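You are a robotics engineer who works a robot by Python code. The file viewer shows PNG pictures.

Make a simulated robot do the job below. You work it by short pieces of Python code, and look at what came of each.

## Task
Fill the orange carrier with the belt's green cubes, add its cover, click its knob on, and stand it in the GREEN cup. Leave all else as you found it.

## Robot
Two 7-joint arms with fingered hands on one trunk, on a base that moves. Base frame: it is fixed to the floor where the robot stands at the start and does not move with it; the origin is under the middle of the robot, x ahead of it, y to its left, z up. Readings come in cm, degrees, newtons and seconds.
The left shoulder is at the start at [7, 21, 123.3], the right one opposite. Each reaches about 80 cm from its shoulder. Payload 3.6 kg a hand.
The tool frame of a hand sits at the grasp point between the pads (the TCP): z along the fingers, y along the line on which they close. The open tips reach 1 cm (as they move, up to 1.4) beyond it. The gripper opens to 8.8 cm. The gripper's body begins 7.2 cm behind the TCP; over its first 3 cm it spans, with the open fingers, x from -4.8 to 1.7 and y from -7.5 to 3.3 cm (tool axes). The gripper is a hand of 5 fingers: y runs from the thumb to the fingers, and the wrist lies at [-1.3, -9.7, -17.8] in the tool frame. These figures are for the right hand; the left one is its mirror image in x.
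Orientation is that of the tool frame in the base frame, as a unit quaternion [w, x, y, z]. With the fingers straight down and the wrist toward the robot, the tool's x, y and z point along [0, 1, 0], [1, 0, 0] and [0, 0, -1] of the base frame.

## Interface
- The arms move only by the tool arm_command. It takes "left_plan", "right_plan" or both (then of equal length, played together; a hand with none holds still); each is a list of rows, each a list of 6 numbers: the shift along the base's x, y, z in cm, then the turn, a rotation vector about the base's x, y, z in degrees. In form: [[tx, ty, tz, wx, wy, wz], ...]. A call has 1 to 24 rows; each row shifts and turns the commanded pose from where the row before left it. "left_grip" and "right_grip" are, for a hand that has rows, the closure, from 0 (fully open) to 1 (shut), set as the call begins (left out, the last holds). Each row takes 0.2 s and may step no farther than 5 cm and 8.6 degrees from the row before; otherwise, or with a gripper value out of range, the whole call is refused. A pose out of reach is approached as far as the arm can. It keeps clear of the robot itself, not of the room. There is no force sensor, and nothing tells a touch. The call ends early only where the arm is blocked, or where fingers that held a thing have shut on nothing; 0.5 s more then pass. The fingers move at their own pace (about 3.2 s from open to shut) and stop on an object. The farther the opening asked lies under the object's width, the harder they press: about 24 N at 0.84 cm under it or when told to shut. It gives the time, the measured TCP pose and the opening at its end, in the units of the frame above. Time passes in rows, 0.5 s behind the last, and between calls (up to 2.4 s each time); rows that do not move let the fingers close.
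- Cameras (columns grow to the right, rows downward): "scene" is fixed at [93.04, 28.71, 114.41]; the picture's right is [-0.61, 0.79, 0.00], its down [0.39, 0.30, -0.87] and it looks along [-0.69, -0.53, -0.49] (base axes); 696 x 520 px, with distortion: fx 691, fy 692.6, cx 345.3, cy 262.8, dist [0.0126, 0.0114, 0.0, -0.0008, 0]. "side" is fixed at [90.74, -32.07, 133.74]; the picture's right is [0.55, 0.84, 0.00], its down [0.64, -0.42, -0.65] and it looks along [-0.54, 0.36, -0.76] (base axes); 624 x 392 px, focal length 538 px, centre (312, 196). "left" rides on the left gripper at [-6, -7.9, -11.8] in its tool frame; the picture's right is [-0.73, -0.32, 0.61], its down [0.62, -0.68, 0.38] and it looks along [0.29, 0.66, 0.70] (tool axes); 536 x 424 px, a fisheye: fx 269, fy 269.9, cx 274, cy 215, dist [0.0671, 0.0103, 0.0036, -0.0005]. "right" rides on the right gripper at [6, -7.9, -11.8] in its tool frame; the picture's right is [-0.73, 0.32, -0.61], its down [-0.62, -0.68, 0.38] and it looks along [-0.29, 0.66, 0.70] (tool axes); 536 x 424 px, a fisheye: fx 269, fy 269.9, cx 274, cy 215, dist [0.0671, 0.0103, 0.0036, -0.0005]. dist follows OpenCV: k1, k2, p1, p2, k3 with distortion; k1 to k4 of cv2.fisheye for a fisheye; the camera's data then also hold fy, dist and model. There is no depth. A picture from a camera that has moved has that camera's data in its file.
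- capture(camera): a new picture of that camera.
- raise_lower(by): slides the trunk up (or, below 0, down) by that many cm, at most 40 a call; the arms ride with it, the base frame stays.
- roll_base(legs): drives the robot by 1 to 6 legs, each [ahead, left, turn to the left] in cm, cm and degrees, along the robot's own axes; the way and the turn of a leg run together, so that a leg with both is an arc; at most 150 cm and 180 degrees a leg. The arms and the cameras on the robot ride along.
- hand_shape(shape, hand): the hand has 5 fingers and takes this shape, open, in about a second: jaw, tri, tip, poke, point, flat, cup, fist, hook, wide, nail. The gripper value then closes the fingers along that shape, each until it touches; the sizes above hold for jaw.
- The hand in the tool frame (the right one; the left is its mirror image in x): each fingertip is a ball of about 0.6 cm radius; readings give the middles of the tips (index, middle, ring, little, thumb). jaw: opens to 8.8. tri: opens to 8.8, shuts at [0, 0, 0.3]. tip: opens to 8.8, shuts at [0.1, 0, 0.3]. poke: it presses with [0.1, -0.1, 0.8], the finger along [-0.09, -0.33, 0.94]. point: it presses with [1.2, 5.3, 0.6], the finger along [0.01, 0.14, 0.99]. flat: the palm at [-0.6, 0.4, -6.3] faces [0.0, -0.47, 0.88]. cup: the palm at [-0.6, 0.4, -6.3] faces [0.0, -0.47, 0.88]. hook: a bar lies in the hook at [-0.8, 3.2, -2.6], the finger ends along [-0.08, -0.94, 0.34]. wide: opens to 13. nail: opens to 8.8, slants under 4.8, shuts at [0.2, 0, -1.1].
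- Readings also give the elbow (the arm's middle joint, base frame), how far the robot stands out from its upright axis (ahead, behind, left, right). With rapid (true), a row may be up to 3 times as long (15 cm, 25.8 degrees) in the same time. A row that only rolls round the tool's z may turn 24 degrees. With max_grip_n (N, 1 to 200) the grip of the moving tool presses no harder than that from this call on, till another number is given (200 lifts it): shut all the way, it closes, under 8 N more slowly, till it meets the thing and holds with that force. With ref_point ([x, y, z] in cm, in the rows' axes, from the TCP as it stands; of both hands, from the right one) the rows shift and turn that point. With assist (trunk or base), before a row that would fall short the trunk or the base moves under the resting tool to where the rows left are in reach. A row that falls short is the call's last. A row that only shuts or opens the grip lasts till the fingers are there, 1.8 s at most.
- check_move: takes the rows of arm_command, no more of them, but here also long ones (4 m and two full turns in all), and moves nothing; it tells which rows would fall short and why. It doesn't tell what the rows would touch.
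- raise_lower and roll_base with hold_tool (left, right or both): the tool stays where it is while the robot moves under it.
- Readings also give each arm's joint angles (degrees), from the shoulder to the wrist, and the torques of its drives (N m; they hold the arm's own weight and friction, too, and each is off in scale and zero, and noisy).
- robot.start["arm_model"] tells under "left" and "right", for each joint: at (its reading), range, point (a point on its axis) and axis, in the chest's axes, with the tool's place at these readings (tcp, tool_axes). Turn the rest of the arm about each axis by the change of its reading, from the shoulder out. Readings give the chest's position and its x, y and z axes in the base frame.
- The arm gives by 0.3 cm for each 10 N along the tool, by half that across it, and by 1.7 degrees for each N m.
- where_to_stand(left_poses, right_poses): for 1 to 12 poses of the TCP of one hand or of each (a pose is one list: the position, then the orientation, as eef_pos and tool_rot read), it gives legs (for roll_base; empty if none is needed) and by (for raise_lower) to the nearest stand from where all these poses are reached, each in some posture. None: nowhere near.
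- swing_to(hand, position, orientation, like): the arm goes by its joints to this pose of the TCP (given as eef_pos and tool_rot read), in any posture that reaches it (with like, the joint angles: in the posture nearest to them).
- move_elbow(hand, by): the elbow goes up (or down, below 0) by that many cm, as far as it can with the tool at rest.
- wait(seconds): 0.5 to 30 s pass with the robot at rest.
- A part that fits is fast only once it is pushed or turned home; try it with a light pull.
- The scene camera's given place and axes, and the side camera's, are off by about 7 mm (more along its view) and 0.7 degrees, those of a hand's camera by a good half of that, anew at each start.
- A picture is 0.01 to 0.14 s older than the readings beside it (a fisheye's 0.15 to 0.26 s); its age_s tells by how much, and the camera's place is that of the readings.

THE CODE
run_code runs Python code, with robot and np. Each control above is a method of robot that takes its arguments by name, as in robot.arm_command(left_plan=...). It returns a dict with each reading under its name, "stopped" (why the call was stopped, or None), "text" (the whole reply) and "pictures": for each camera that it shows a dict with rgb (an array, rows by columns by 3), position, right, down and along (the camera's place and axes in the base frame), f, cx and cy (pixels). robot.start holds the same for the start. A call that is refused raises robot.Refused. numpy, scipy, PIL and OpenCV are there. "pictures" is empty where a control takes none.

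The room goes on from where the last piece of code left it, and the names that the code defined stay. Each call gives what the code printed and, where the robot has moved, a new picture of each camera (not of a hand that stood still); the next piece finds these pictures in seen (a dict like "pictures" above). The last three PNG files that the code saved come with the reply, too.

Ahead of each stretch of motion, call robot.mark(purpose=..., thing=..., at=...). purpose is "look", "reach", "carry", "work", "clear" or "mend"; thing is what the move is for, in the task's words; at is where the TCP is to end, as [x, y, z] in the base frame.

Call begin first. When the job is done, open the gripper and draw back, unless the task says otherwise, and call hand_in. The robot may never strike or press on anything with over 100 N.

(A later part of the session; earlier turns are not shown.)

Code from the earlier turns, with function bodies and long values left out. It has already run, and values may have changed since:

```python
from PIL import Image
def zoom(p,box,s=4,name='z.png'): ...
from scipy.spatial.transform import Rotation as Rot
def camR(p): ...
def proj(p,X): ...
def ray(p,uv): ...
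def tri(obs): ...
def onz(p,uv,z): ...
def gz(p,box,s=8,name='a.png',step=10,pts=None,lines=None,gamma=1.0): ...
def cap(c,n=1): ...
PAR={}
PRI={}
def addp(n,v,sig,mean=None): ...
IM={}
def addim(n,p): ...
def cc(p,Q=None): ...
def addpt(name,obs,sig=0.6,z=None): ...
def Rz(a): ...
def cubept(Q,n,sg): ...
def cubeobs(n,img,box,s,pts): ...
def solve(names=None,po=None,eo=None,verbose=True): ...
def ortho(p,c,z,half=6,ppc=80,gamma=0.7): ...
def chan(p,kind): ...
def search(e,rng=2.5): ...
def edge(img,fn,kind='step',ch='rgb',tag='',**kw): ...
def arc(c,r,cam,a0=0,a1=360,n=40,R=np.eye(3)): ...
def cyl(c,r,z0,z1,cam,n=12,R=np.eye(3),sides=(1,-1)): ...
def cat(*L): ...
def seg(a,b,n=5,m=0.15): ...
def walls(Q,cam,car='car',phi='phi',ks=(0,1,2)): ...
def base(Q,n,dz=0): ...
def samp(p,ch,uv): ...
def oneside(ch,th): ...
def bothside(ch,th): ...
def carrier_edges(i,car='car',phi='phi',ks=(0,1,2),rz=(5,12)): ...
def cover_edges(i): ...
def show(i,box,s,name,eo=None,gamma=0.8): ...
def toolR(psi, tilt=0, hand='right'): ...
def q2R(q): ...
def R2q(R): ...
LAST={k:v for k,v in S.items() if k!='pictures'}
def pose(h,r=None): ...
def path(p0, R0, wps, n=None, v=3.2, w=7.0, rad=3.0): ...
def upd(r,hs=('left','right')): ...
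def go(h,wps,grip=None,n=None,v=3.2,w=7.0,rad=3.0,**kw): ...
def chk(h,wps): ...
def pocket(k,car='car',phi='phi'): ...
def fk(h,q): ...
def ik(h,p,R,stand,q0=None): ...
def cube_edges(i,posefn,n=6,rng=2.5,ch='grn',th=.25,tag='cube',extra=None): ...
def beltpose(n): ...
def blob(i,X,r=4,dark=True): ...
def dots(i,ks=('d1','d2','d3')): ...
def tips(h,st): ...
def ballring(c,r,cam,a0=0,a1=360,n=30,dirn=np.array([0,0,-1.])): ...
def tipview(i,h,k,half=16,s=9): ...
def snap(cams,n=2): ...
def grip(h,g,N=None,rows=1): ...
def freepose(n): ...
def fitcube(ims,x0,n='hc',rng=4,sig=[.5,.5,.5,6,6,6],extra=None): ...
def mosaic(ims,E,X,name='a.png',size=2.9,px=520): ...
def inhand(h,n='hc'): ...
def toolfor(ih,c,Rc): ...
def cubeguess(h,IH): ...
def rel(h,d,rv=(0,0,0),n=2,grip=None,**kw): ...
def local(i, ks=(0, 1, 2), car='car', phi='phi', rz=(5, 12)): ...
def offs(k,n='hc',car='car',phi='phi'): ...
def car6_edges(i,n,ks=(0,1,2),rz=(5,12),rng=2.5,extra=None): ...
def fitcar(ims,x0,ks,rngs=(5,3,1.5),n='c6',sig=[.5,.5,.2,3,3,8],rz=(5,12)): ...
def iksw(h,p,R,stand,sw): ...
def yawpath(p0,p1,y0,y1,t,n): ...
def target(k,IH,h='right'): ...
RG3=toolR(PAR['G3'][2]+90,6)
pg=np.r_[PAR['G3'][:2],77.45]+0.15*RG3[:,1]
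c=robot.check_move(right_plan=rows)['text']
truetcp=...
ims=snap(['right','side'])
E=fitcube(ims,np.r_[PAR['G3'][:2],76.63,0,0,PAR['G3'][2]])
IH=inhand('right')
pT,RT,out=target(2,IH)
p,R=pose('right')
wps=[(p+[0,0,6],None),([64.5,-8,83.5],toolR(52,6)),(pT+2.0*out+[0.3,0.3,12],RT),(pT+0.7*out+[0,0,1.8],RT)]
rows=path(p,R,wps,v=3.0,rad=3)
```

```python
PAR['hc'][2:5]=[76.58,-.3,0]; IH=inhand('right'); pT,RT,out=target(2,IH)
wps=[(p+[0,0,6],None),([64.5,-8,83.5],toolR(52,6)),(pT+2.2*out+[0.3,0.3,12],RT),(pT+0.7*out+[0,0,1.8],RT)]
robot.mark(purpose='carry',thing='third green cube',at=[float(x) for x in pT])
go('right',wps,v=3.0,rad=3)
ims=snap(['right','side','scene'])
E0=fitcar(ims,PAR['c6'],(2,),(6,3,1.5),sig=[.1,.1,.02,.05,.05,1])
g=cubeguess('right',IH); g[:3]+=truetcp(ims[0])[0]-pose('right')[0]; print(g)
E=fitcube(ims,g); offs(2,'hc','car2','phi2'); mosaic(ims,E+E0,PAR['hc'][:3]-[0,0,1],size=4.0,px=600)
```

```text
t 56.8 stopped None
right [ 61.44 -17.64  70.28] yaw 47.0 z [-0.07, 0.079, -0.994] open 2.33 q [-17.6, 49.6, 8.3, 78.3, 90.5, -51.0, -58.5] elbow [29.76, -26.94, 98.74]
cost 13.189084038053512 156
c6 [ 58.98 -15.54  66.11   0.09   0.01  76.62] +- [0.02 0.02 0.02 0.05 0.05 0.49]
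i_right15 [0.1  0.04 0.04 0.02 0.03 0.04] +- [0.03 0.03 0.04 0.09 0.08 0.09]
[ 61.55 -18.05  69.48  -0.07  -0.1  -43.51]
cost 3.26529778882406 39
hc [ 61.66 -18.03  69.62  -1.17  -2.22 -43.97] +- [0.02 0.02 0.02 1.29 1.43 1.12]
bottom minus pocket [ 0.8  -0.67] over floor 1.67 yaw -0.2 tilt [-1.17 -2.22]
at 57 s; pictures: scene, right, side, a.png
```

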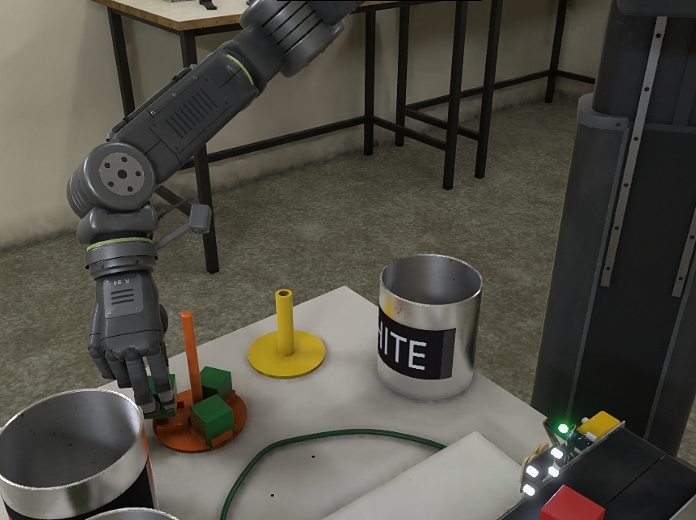

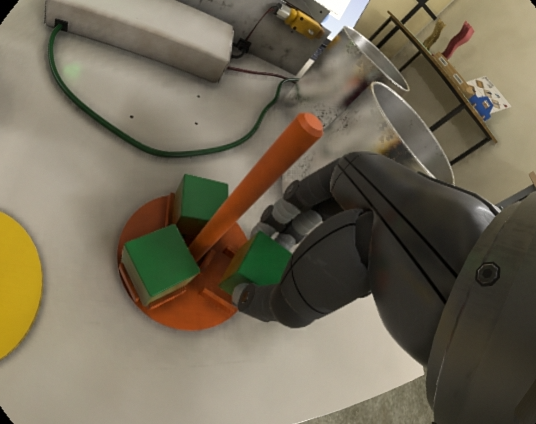

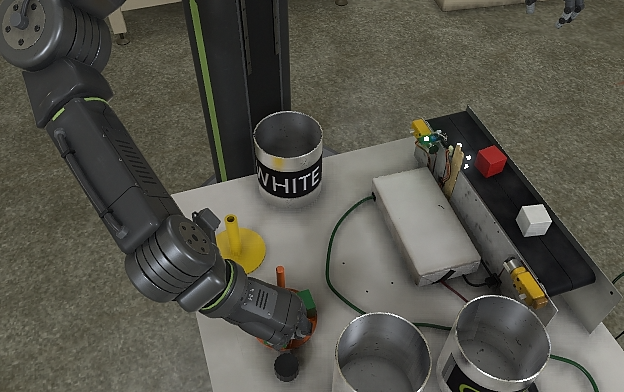

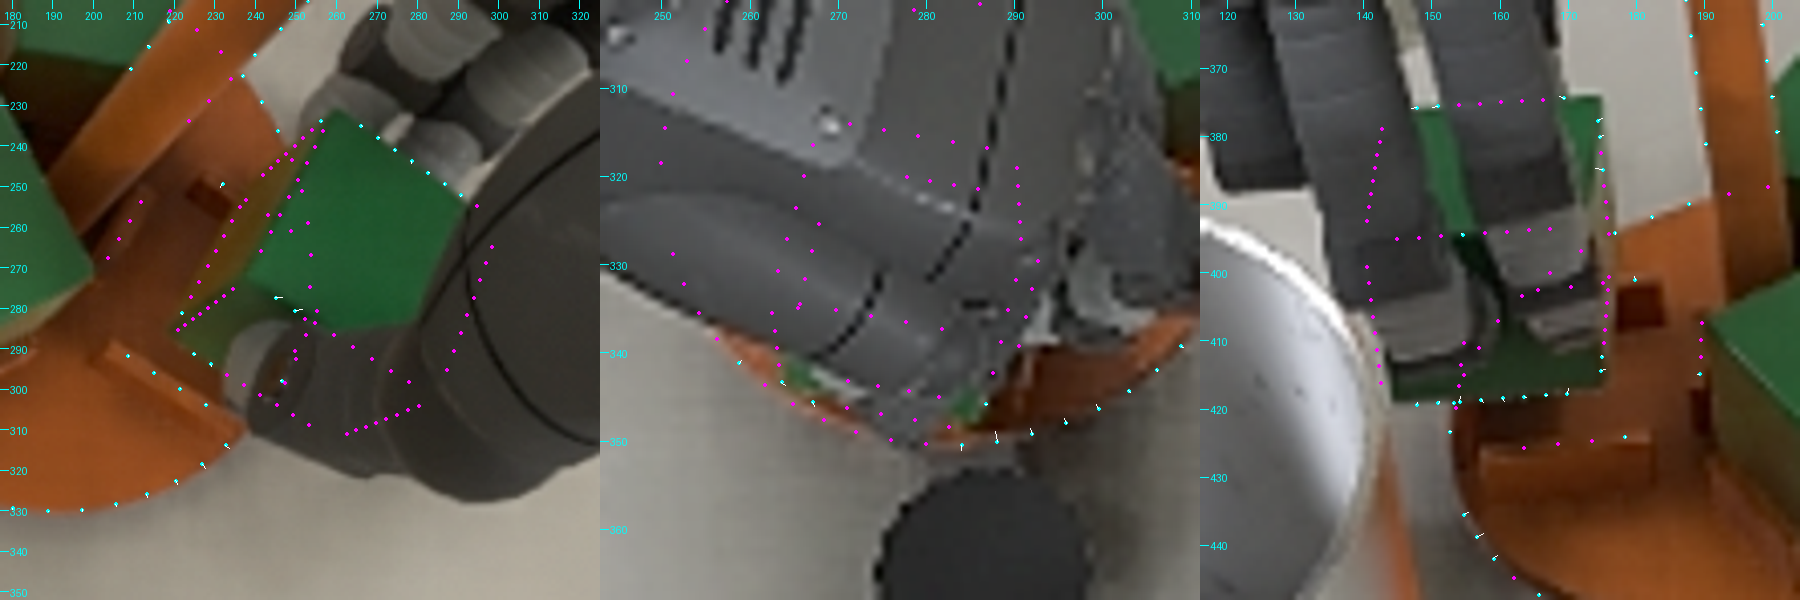

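```python
_chan=chan
def chan(p,kind):
    if kind=='cub':
        if 'ch_cub' not in p:
            a=p['rgbf']; r,g,b=a[...,0],a[...,1],a[...,2]; p['ch_cub']=np.minimum(g-.72*r,.8*g-b)
        return p['ch_cub']
    return _chan(p,kind)
def fitcube(ims,x0,n='hc',rng=3,sig=[.5,.5,.5,1,1,3],extra=None):
    addp(n,x0,sig)
    for g in (rng,2.2,1.5):
        E=[]
        for i in ims: E+=cube_edges(i,freepose(n),8 if IM[i]['cam']!='side' else 5,rng=g if IM[i]['cam']!='side' else min(g,2.5),ch='cub',th=0,extra=extra)
        solve([n],[],E,verbose=g==1.5)
    return E
E=fitcube([ims[0],ims[2]],np.r_[PAR['hc'][:3],g[3:]]); d=offs(2,'hc','car2','phi2')
d=np.clip(d,[.65,-.72],[.8,-.58]); mv=np.r_[-d,-0.5]
rel('right',mv,n=3); g=PAR['hc']+np.r_[mv,0,0,0]
ims=snap(['right','side','scene'])
E0=fitcar(ims,PAR['c6'],(2,),(6,3,1.5),sig=[.05,.05,.02,.05,.05,.5])
E=fitcube([ims[0],ims[2]],g); offs(2,'hc','car2','phi2'); mosaic([ims[0],ims[2]],E+E0,PAR['hc'][:3]-[0,0,1],size=3.5,px=700)
```

```text
cost 3.1515572480013647 52
hc [ 61.6  -17.99  69.61  -0.39  -0.37 -45.17] +- [0.02 0.02 0.02 0.75 0.73 0.71]
bottom minus pocket [ 0.69 -0.6 ] over floor 1.65 yaw -1.4 tilt [-0.39 -0.37]
t 57.9 stopped None
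right [ 60.84 -17.05  69.93] yaw 46.9 z [-0.068, 0.078, -0.995] open 2.39 q [-19.1, 49.1, 8.3, 80.0, 89.6, -49.9, -57.5] elbow [29.49, -27.03, 98.63]
cost 15.3622879192386 154
c6 [ 58.98 -15.54  66.12   0.1    0.02  76.69] +- [0.01 0.02 0.02 0.05 0.05 0.43]
i_right16 [-0.01 -0.07  0.1   0.04  0.02 -0.  ] +- [0.03 0.03 0.05 0.09 0.09 0.09]
cost 4.617214945023045 63
hc [ 60.9  -17.41  69.28   0.2    0.03 -44.53] +- [0.02 0.01 0.02 0.7  0.72 0.63]
bottom minus pocket [-0.02 -0.01] over floor 1.33 yaw -0.7 tilt [0.2  0.03]
at 58 s; pictures: scene, right, side, a.png
```

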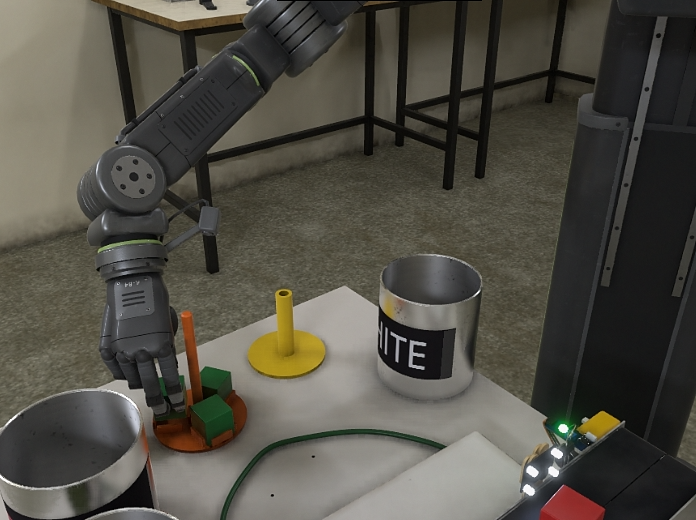

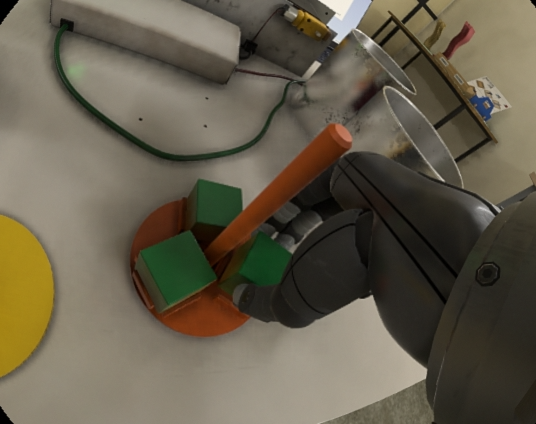

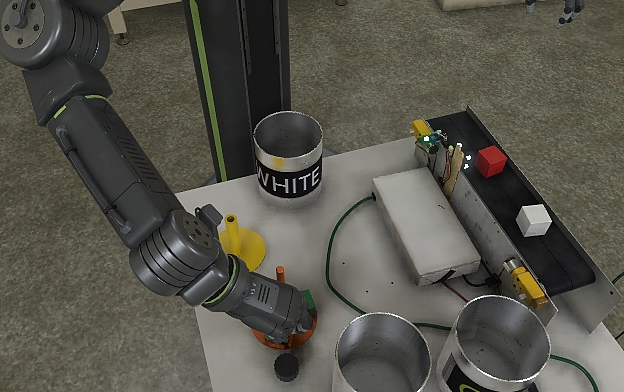

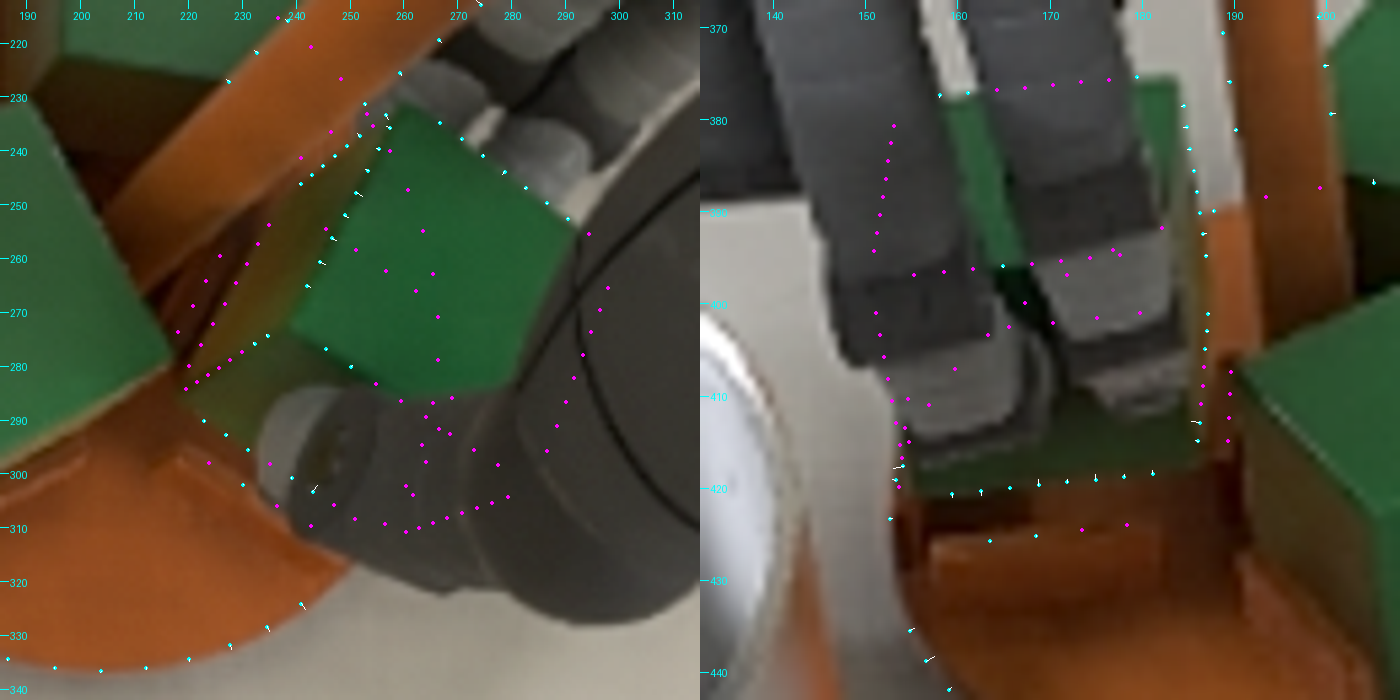

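```python
upd(robot.arm_command(right_plan=[[0,0.02,-0.2,0,0,0.6],[0,0,-.3,0,0,0],[0,0,-.4,0,0,0],[0,0,-.33,0,0,0]]),('right',))
print(LAST['right_joint torques'])
PAR['hc']=PAR['hc']+[0,.02,-1.3,0,0,.6]
ims=snap(['right','side','scene'])
E0=fitcar(ims,PAR['c6'],(),(6,3,1.5))
E=sum([cube_edges(i,freepose('hc'),6,rng=1.5) for i in ims],[]); mosaic([ims[0],ims[2]],E,PAR['hc'][:3]-[0,0,.5],size=3.6,px=600)
```

```text
t 59.2 stopped None
right [ 60.73 -16.93  68.73] yaw 47.2 z [-0.073, 0.078, -0.994] open 2.39 q [-17.3, 47.8, 7.1, 77.4, 89.8, -50.1, -60.0] elbow [29.33, -26.47, 97.81]
[3.11, 8.7, 3.41, 2.87, 0.25, 0.35, -0.01]
cost 12.136906449938932 150
c6 [ 58.76 -15.35  66.11  -0.08   0.16  76.69] +- [0.03 0.03 0.03 0.16 0.19 8.  ]
i_right17 [ 0.03 -0.01  0.06  0.02  0.    0.03] +- [0.04 0.04 0.04 0.09 0.09 0.09]
at 59 s; pictures: scene, right, side, a.png
```

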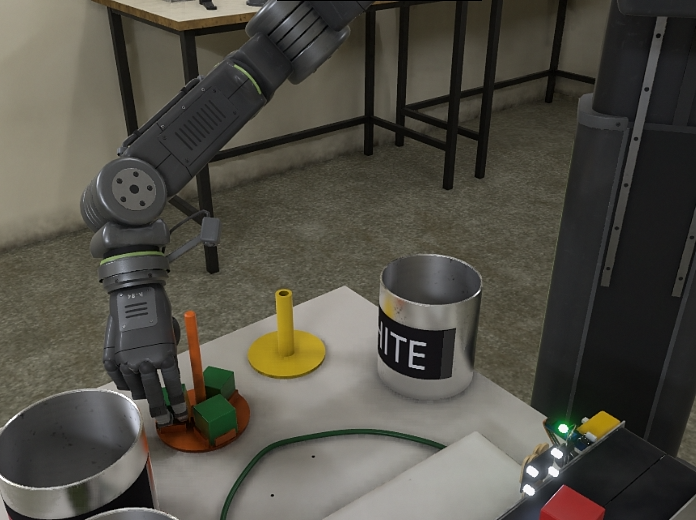

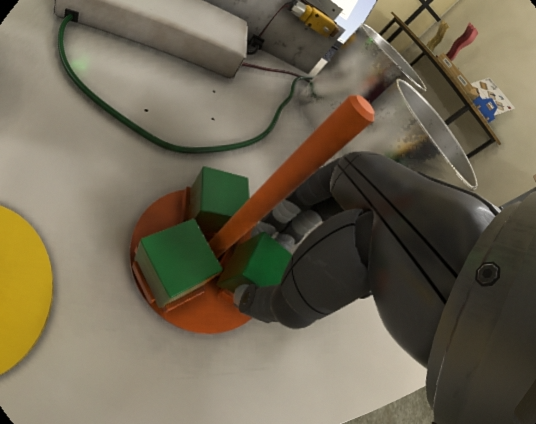

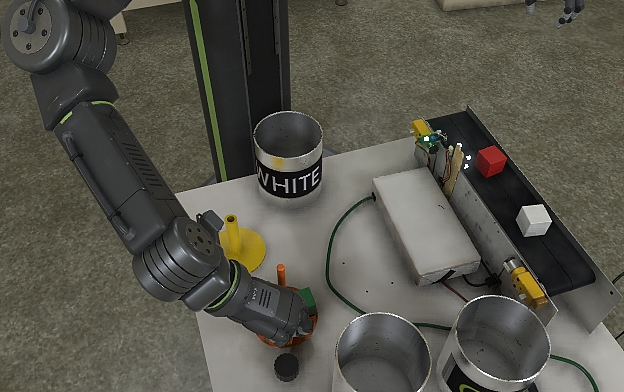

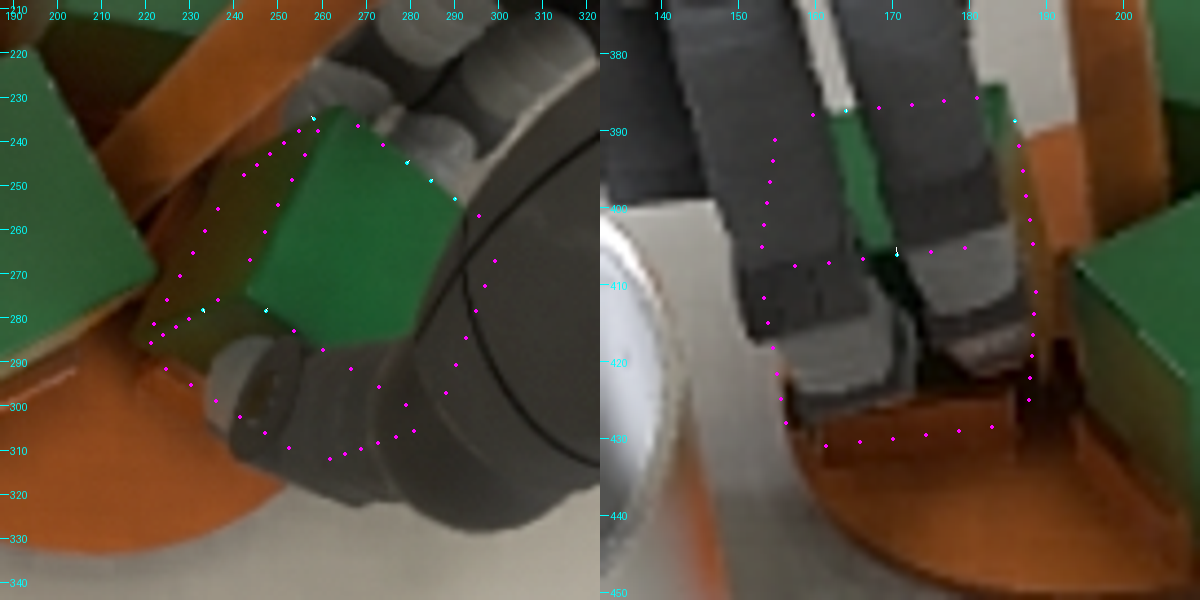

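```python
ty=pose('right')[1][:,1]
for t in (0,7):
    g=np.r_[60.8,-17.3,68.1,ty[:2]*t,-44]
    E=fitcube([ims[0],ims[2]],g,rng=4,sig=[.5,.5,.5,8,8,4]); PAR['car2']=PAR['c6'][:2].copy(); offs(2,'hc','car2','phi2')
mosaic([ims[0],ims[2]],E,PAR['hc'][:3]-[0,0,.5],size=3.6,px=700)
o=[np.array(gz(IM[i],(195,215,305,325),6,None,gamma=.5)) for i in ['right16','right17','right12']]
Image.fromarray(np.hstack(o)).save('b.png')
o=[np.array(gz(IM[i],b,10,None,gamma=.5)) for i,b in [('scene17',(140,375,210,445)),('side17',(245,305,315,375))]]
Image.fromarray(np.hstack(o)).save('c.png')
```

```text
cost 1.2751044383671226 46
hc [ 60.79 -17.31  68.09   5.27   4.67 -42.6 ] +- [0.03 0.02 0.04 0.95 1.16 0.8 ]
bottom minus pocket [-0.02  0.03] over floor 0.14 yaw 1.2 tilt [5.27 4.67]
cost 0.8476361040587943 45
hc [ 60.78 -17.31  68.09   5.05   5.03 -42.47] +- [0.03 0.02 0.04 1.08 1.31 0.89]
bottom minus pocket [-0.04  0.02] over floor 0.14 yaw 1.3 tilt [5.05 5.03]
at 59 s; pictures: a.png, b.png, c.png
```

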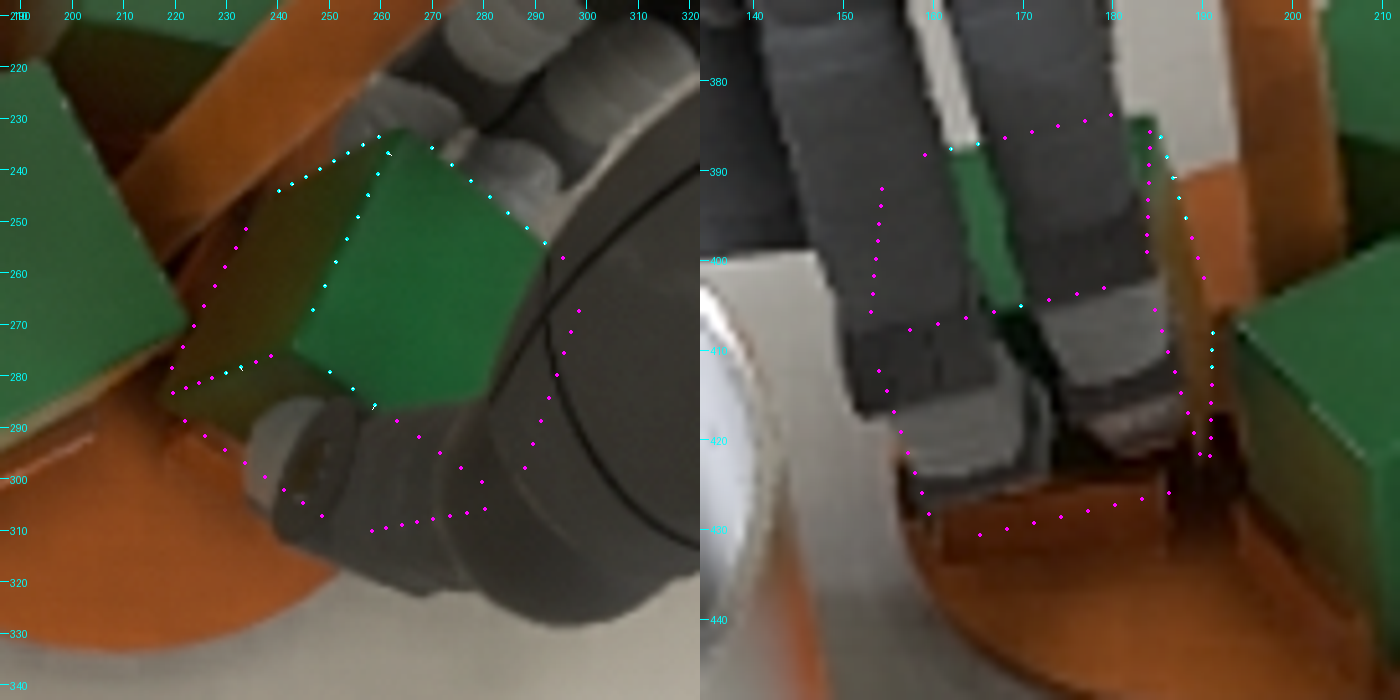

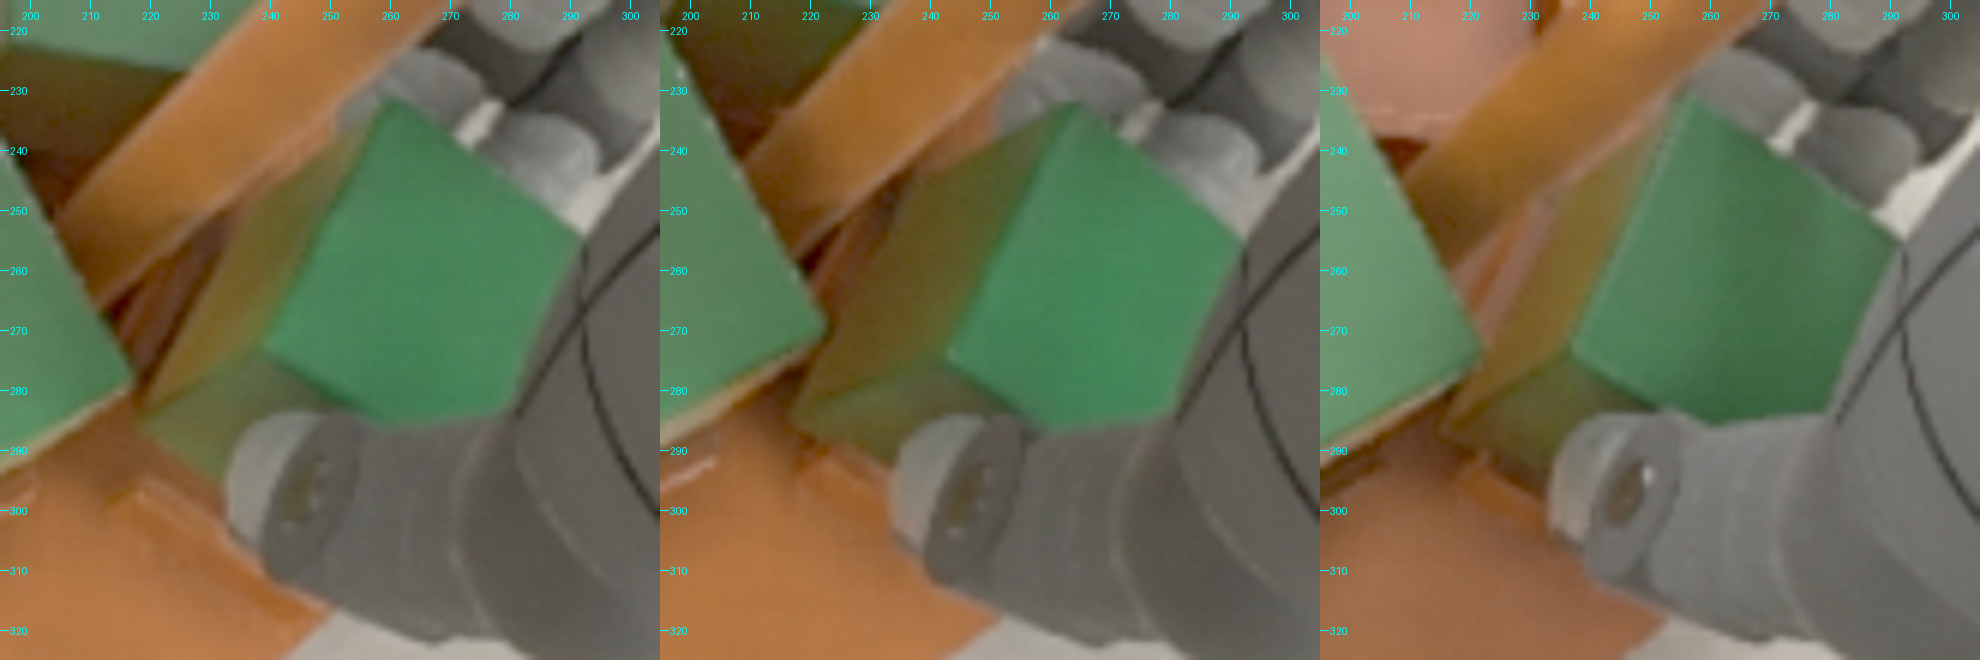

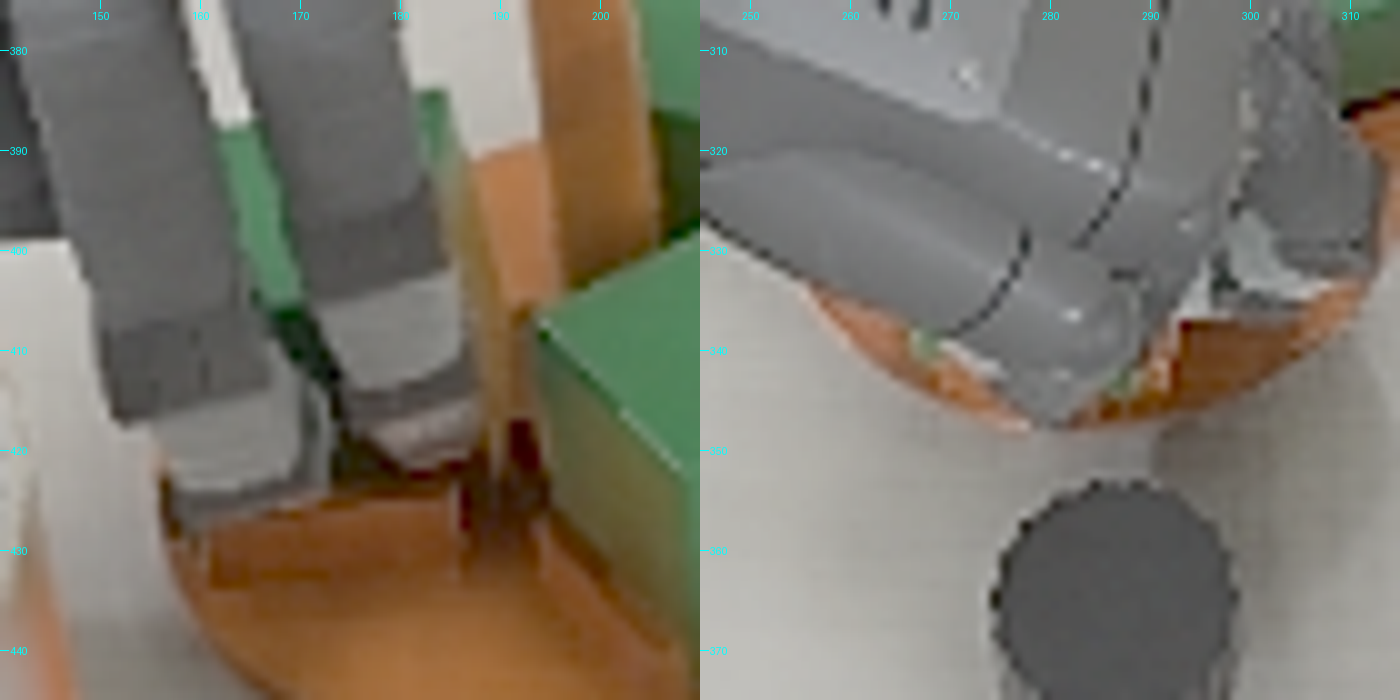

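```python
robot.mark(purpose='clear',thing='third green cube',at=[61.5,-18.5,73])
grip('right',0.52)
HS=np.array([[.75,2.8,.35,.6],[.9,3.7,-.7,.7],[1,4,-2.5,.8],[.9,3.2,-5,.8],[.8,2.3,-7.3,1],[-.75,2.8,.35,.6],[-.8,4.6,-2.5,.8],[0,-2.9,.25,.7],[.2,-3.4,-2,.9],[.4,-3.5,-5,1.2],[.4,-3.6,-8,1.6],[-2.4,1.1,-2.4,.8],[-3.7,.5,-3.4,.8],[-4,1,-7,1],[6,-7.9,-12.5,2.2]])
def clearance(h,rows,rodxy,top=78.9,r=.5):
    p,R=pose(h); o=[]
    for w in rows:
        p=p+w[:3]; R=Rot.from_rotvec(np.radians(w[3:])).as_matrix()@R; X=p+HS[:,:3]@R.T
        o.append((np.hypot(np.maximum(np.linalg.norm(X[:,:2]-rodxy,axis=1)-r,0),np.maximum(X[:,2]-top,0))-HS[:,3]).min())
    return np.array(o)
RC=toolR(15); pc=np.r_[PAR['cov'],73.5]+0.12*RC[:,1]
p,R=pose('right')
wps=[(p+0.9*out+[0,0,4],None),([56,-23.5,78.5],toolR(36,4)),(pc+[0,0,5],RC),(pc+[0,0,2.6],RC)]
rows=path(p,R,wps,v=2.6,rad=1.6); print(len(rows),clearance('right',rows,PAR['car2']),clearance('right',rows,PAR['cov'],74.4,.9))
print(robot.check_move(right_plan=rows+[[0,0,-2.6,0,0,0],[0,0,7,0,0,0],[4,0,8,0,0,0],[9.2,0.4,0,0,0,0],[0,0,-11,0,0,0]])['text'])
for P_ in [pc,pc+[4,0,15],pc+[13.2,.4,14]]: print([iksw('right',P_,RC,(11,13.9,20,118.1),sw) for sw in (30,60,80)])
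```

```text
t 61.1 stopped None
right [ 60.72 -16.94  68.71] yaw 47.2 z [-0.071, 0.077, -0.995] open 4.19 q [-17.3, 47.8, 7.0, 77.4, 89.7, -50.0, -60.1] elbow [29.43, -26.3, 98.13]
[[0.69, 2.72, 0.4], [-0.71, 2.73, 0.34], [-2.1, -0.44, -4.68], [-3.06, -0.73, -5.35], [0.03, -2.81, 0.31]]
13 [2.15 2.5  1.93 1.78 2.42 3.61 3.3  3.49 4.05 5.32 6.93 7.1  7.08] [ 8.65 10.83 11.62 11.23 11.04 10.95  9.03  6.71  4.74  3.56  3.34  2.3   1.67]
every row is in reach
right fingertips at the last pose, as now bent (base frame): [[61.4, -14.0, 77.2], [61.8, -15.3, 77.3], [59.0, -17.5, 82.3], [59.1, -18.5, 82.9], [56.3, -16.1, 77.3]]
[([-30, -9, 50, 123, 43, -69, -44], 0.0), ([-47, 11, 35, 123, 44, -50, -22], 0.0), ([-57, 25, 27, 123, 39, -38, -2], 0.0)]
[([135, 147, -132, 139, 53, -76, 5], 3.4), ([127, 147, -131, 140, 53, -66, 6], 0.8), ([115, 141, -129, 141, 53, -55, 14], 0.0)]
[([-21, 27, 40, 126, 44, -81, -7], 0.9), ([-35, 43, 37, 126, 50, -68, 8], 0.0), ([-52, 57, 40, 126, 52, -54, 21], 0.0)]
at 61 s; pictures: scene, right, side
```

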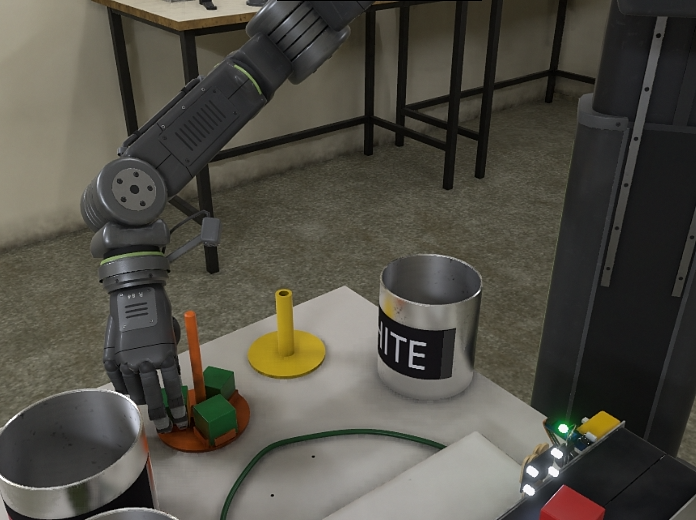

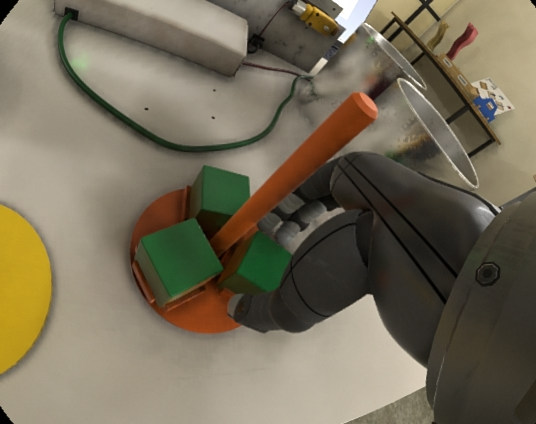

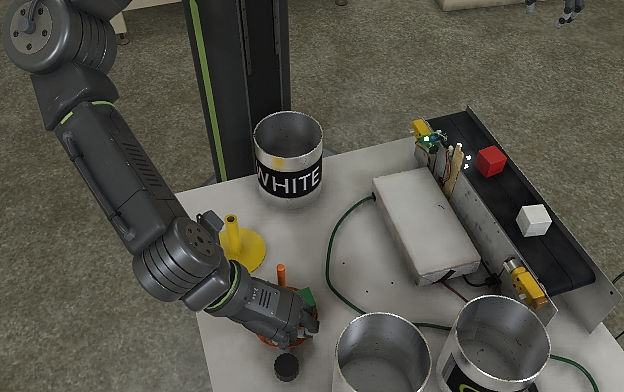

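```python
robot.mark(purpose='reach',thing='cover',at=[float(x) for x in pc])
upd(robot.arm_command(right_plan=rows),('right',))
ims=snap(['right','side','scene'])
E0=fitcar(ims,PAR['c6'],(),(5,3,1.5),sig=[.5,.5,.02,.05,.05,1]); PAR['car2']=PAR['c6'][:2].copy()
i=ims[0]
for g in (4,1.5):
    E1=cover_edges(i); [search(e,g) for e in E1]; solve(['i_'+i],[],E1+[e for e in E0 if e['img']==i])
print(truetcp(i)[0],pc)
mosaic(ims[1:],[],PAR['c6'][:3]+[0,0,2],size=5.5,px=700); show(i,(130,60,330,350),4,'b.png',E0+E1)
```

```text
t 64.9 stopped None
right [ 45.69 -15.82  76.16] yaw 14.9 z [0.003, 0.0, -1.0] open 4.19 q [-53.8, 17.4, 33.5, 128.3, 43.3, -47.4, -11.0] elbow [7.85, -21.22, 99.48]
cost 7.356896492569003 146
c6 [ 58.78 -15.34  66.12  -0.06   0.16  76.69] +- [0.01 0.01 0.02 0.05 0.05 1.  ]
i_right18 [ 0.01  0.07 -0.02 -0.08  0.02  0.  ] +- [0.04 0.05 0.07 0.08 0.08 0.1 ]
cost 5.900773474469542 84
i_right18 [ 0.02  0.07 -0.08 -0.09  0.01  0.03] +- [0.03 0.03 0.04 0.07 0.07 0.08]
cost 6.0533618366106055 84
i_right18 [ 0.02  0.07 -0.07 -0.09  0.01  0.02] +- [0.03 0.03 0.04 0.07 0.07 0.08]
[ 45.6  -15.89  76.19] [ 45.73 -15.76  73.5 ]
at 65 s; pictures: scene, right, side, a.png, b.png
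```

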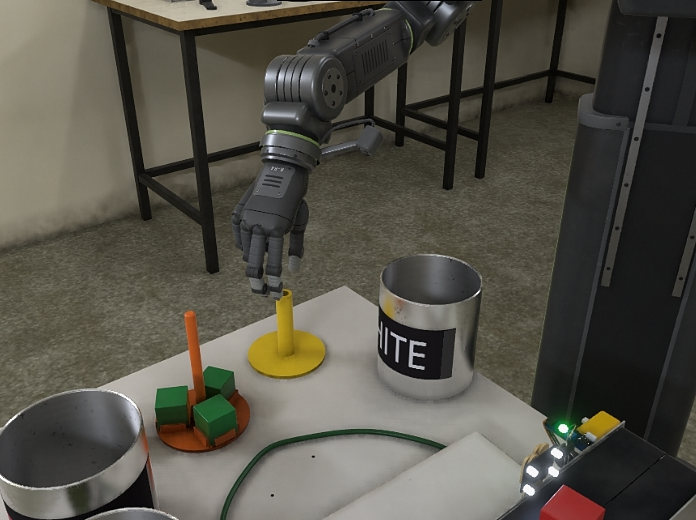

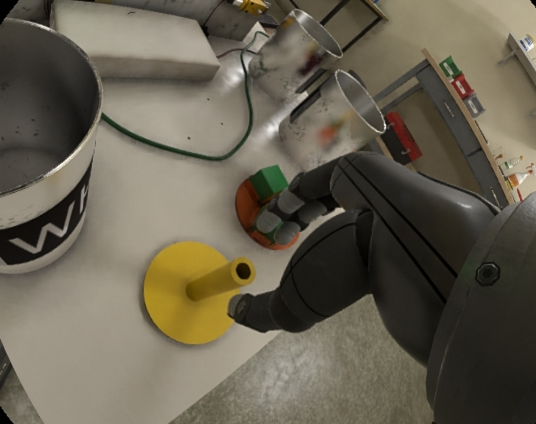

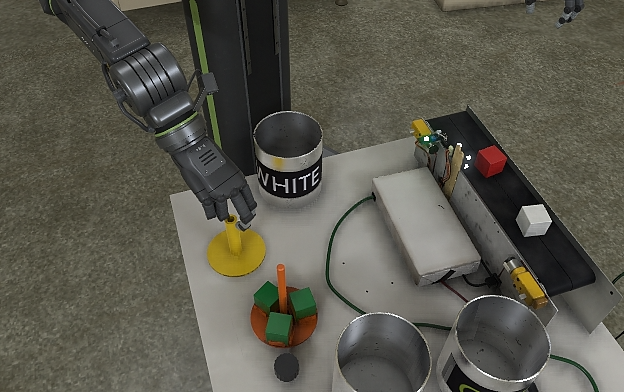

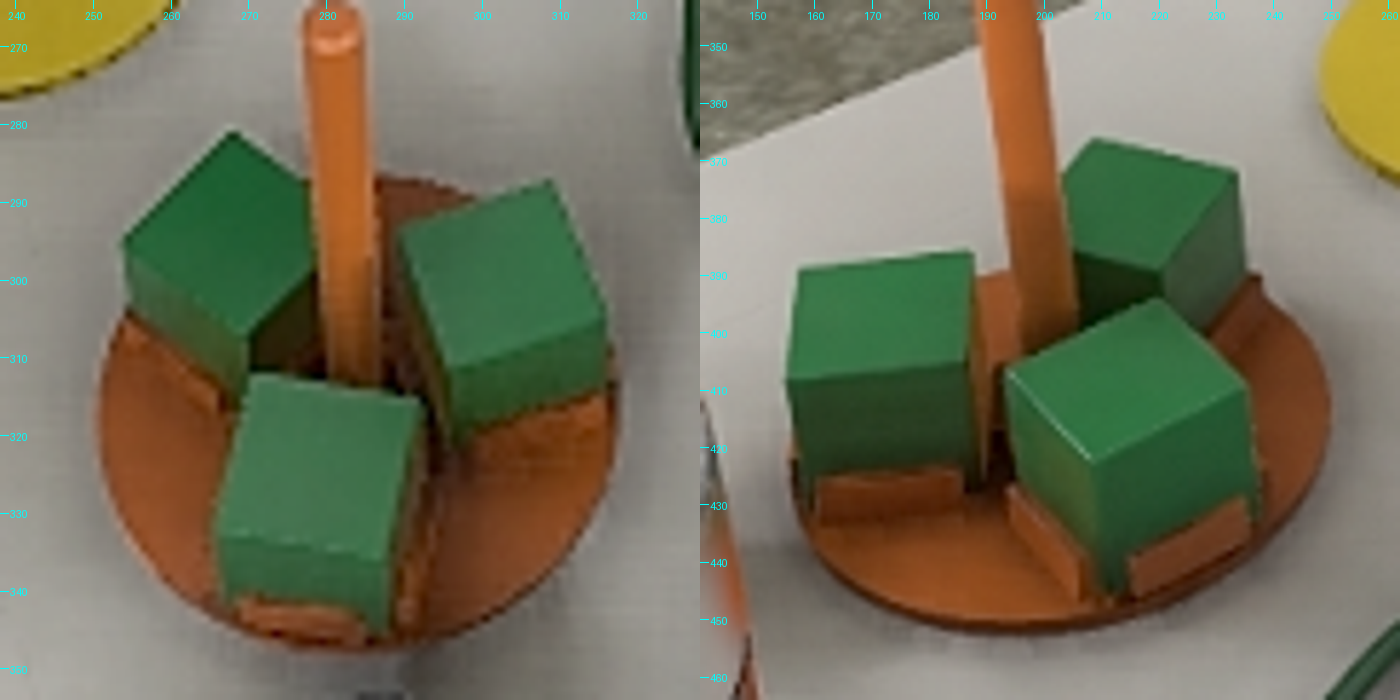

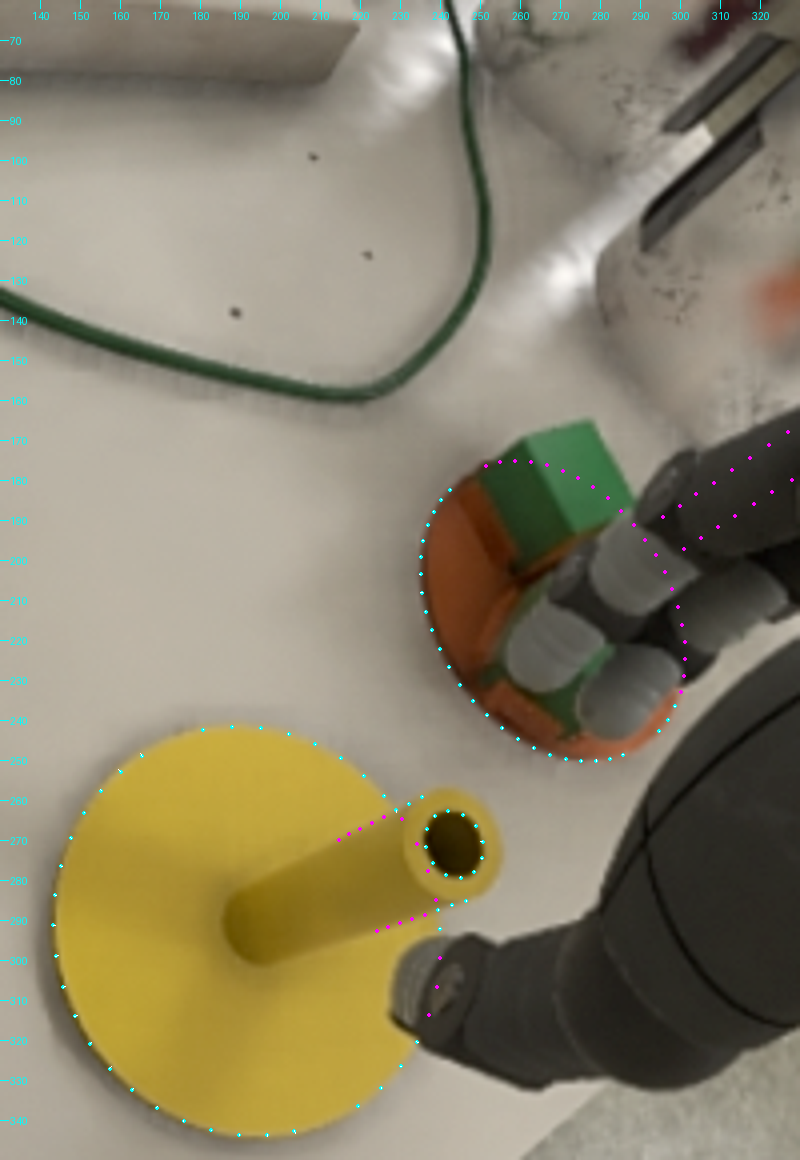

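```python
upd(robot.arm_command(right_plan=[[0.08,0.08,-.9,0,0,0],[0.02,0.02,-1.1,0,0,0],[0,0,-.6,0,0,0],[0,0,-.3,0,0,0]],right_grip=0.64),('right',))
grip('right',1.0,10)
ims=snap(['right','side','scene'])
def axpose(n): return lambda Q:(Q[n][:3],Rot.from_rotvec(np.radians(np.r_[Q[n][3:5],0])).as_matrix())
def cov_edges(i,n,rng):
    pf=axpose(n)
    def tube(Q,c): b,R=pf(Q); return cyl(b,Q['tubr'][0],3,7.8,c,12,R)
    def disc(Q,c): b,R=pf(Q); return cat(arc(b,Q['covdisc'][0],c,-80,80,24,R),arc(b+R[:,2]*Q['covdisc'][1],Q['covdisc'][0],c,90,270,24,R))
    def hole(Q,c): b,R=pf(Q); return arc(b+R[:,2]*Q['tubh'][0],Q['holer'][0],c,0,360,14,R)
    E=[edge(i,tube,tag='tube',mask=oneside('cub',.12),rng=rng),edge(i,disc,tag='covdisc',mask=oneside('cub',.12),rng=rng)]
    if IM[i]['cam']=='right': E.append(edge(i,hole,tag='hole',rng=min(rng,3)))
    return E
def fitcov(ims,x0,rngs=(5,3,1.5),n='cv',free=[]):
    addp(n,x0,[1,1,1,8,8])
    for g in rngs:
        E=sum([cov_edges(i,n,g if IM[i]['cam']!='side' else min(g,3)) for i in ims],[]); solve([n]+free,[],E,verbose=g==rngs[-1])
    return E
E=fitcov(ims,np.r_[PAR['cov'],PAR['zt'],0,0],free=['i_'+ims[0]]); mosaic(ims,E,PAR['cv'][:3]+[0,0,3],size=6.5,px=620)
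```

```text
t 66.0 stopped None
right [ 45.79 -15.62  73.49] yaw 14.9 z [0.003, 0.0, -1.0] open 3.22 q [-51.7, 17.1, 30.2, 123.1, 42.1, -43.8, -13.2] elbow [8.42, -20.6, 98.43]
t 68.1 stopped None
right [ 45.82 -15.57  73.48] yaw 14.9 z [0.003, 0.0, -1.0] open 1.09 q [-51.6, 17.0, 30.2, 123.1, 42.0, -43.8, -13.1] elbow [8.37, -20.45, 98.29]
[[0.85, 0.9, 0.33], [-0.77, 0.96, 0.44], [-2.11, -0.66, -4.97], [-3.07, -0.63, -5.48], [0.18, -1.48, 0.21]]
cost 11.709437737216039 170
cv [ 45.78 -15.77  66.07  -0.04  -0.16] +- [0.02 0.02 0.02 0.14 0.16]
i_right19 [ 0.02 -0.01 -0.02 -0.01  0.01 -0.01] +- [0.03 0.03 0.03 0.07 0.07 0.08]
at 68 s; pictures: scene, right, side, a.png
```

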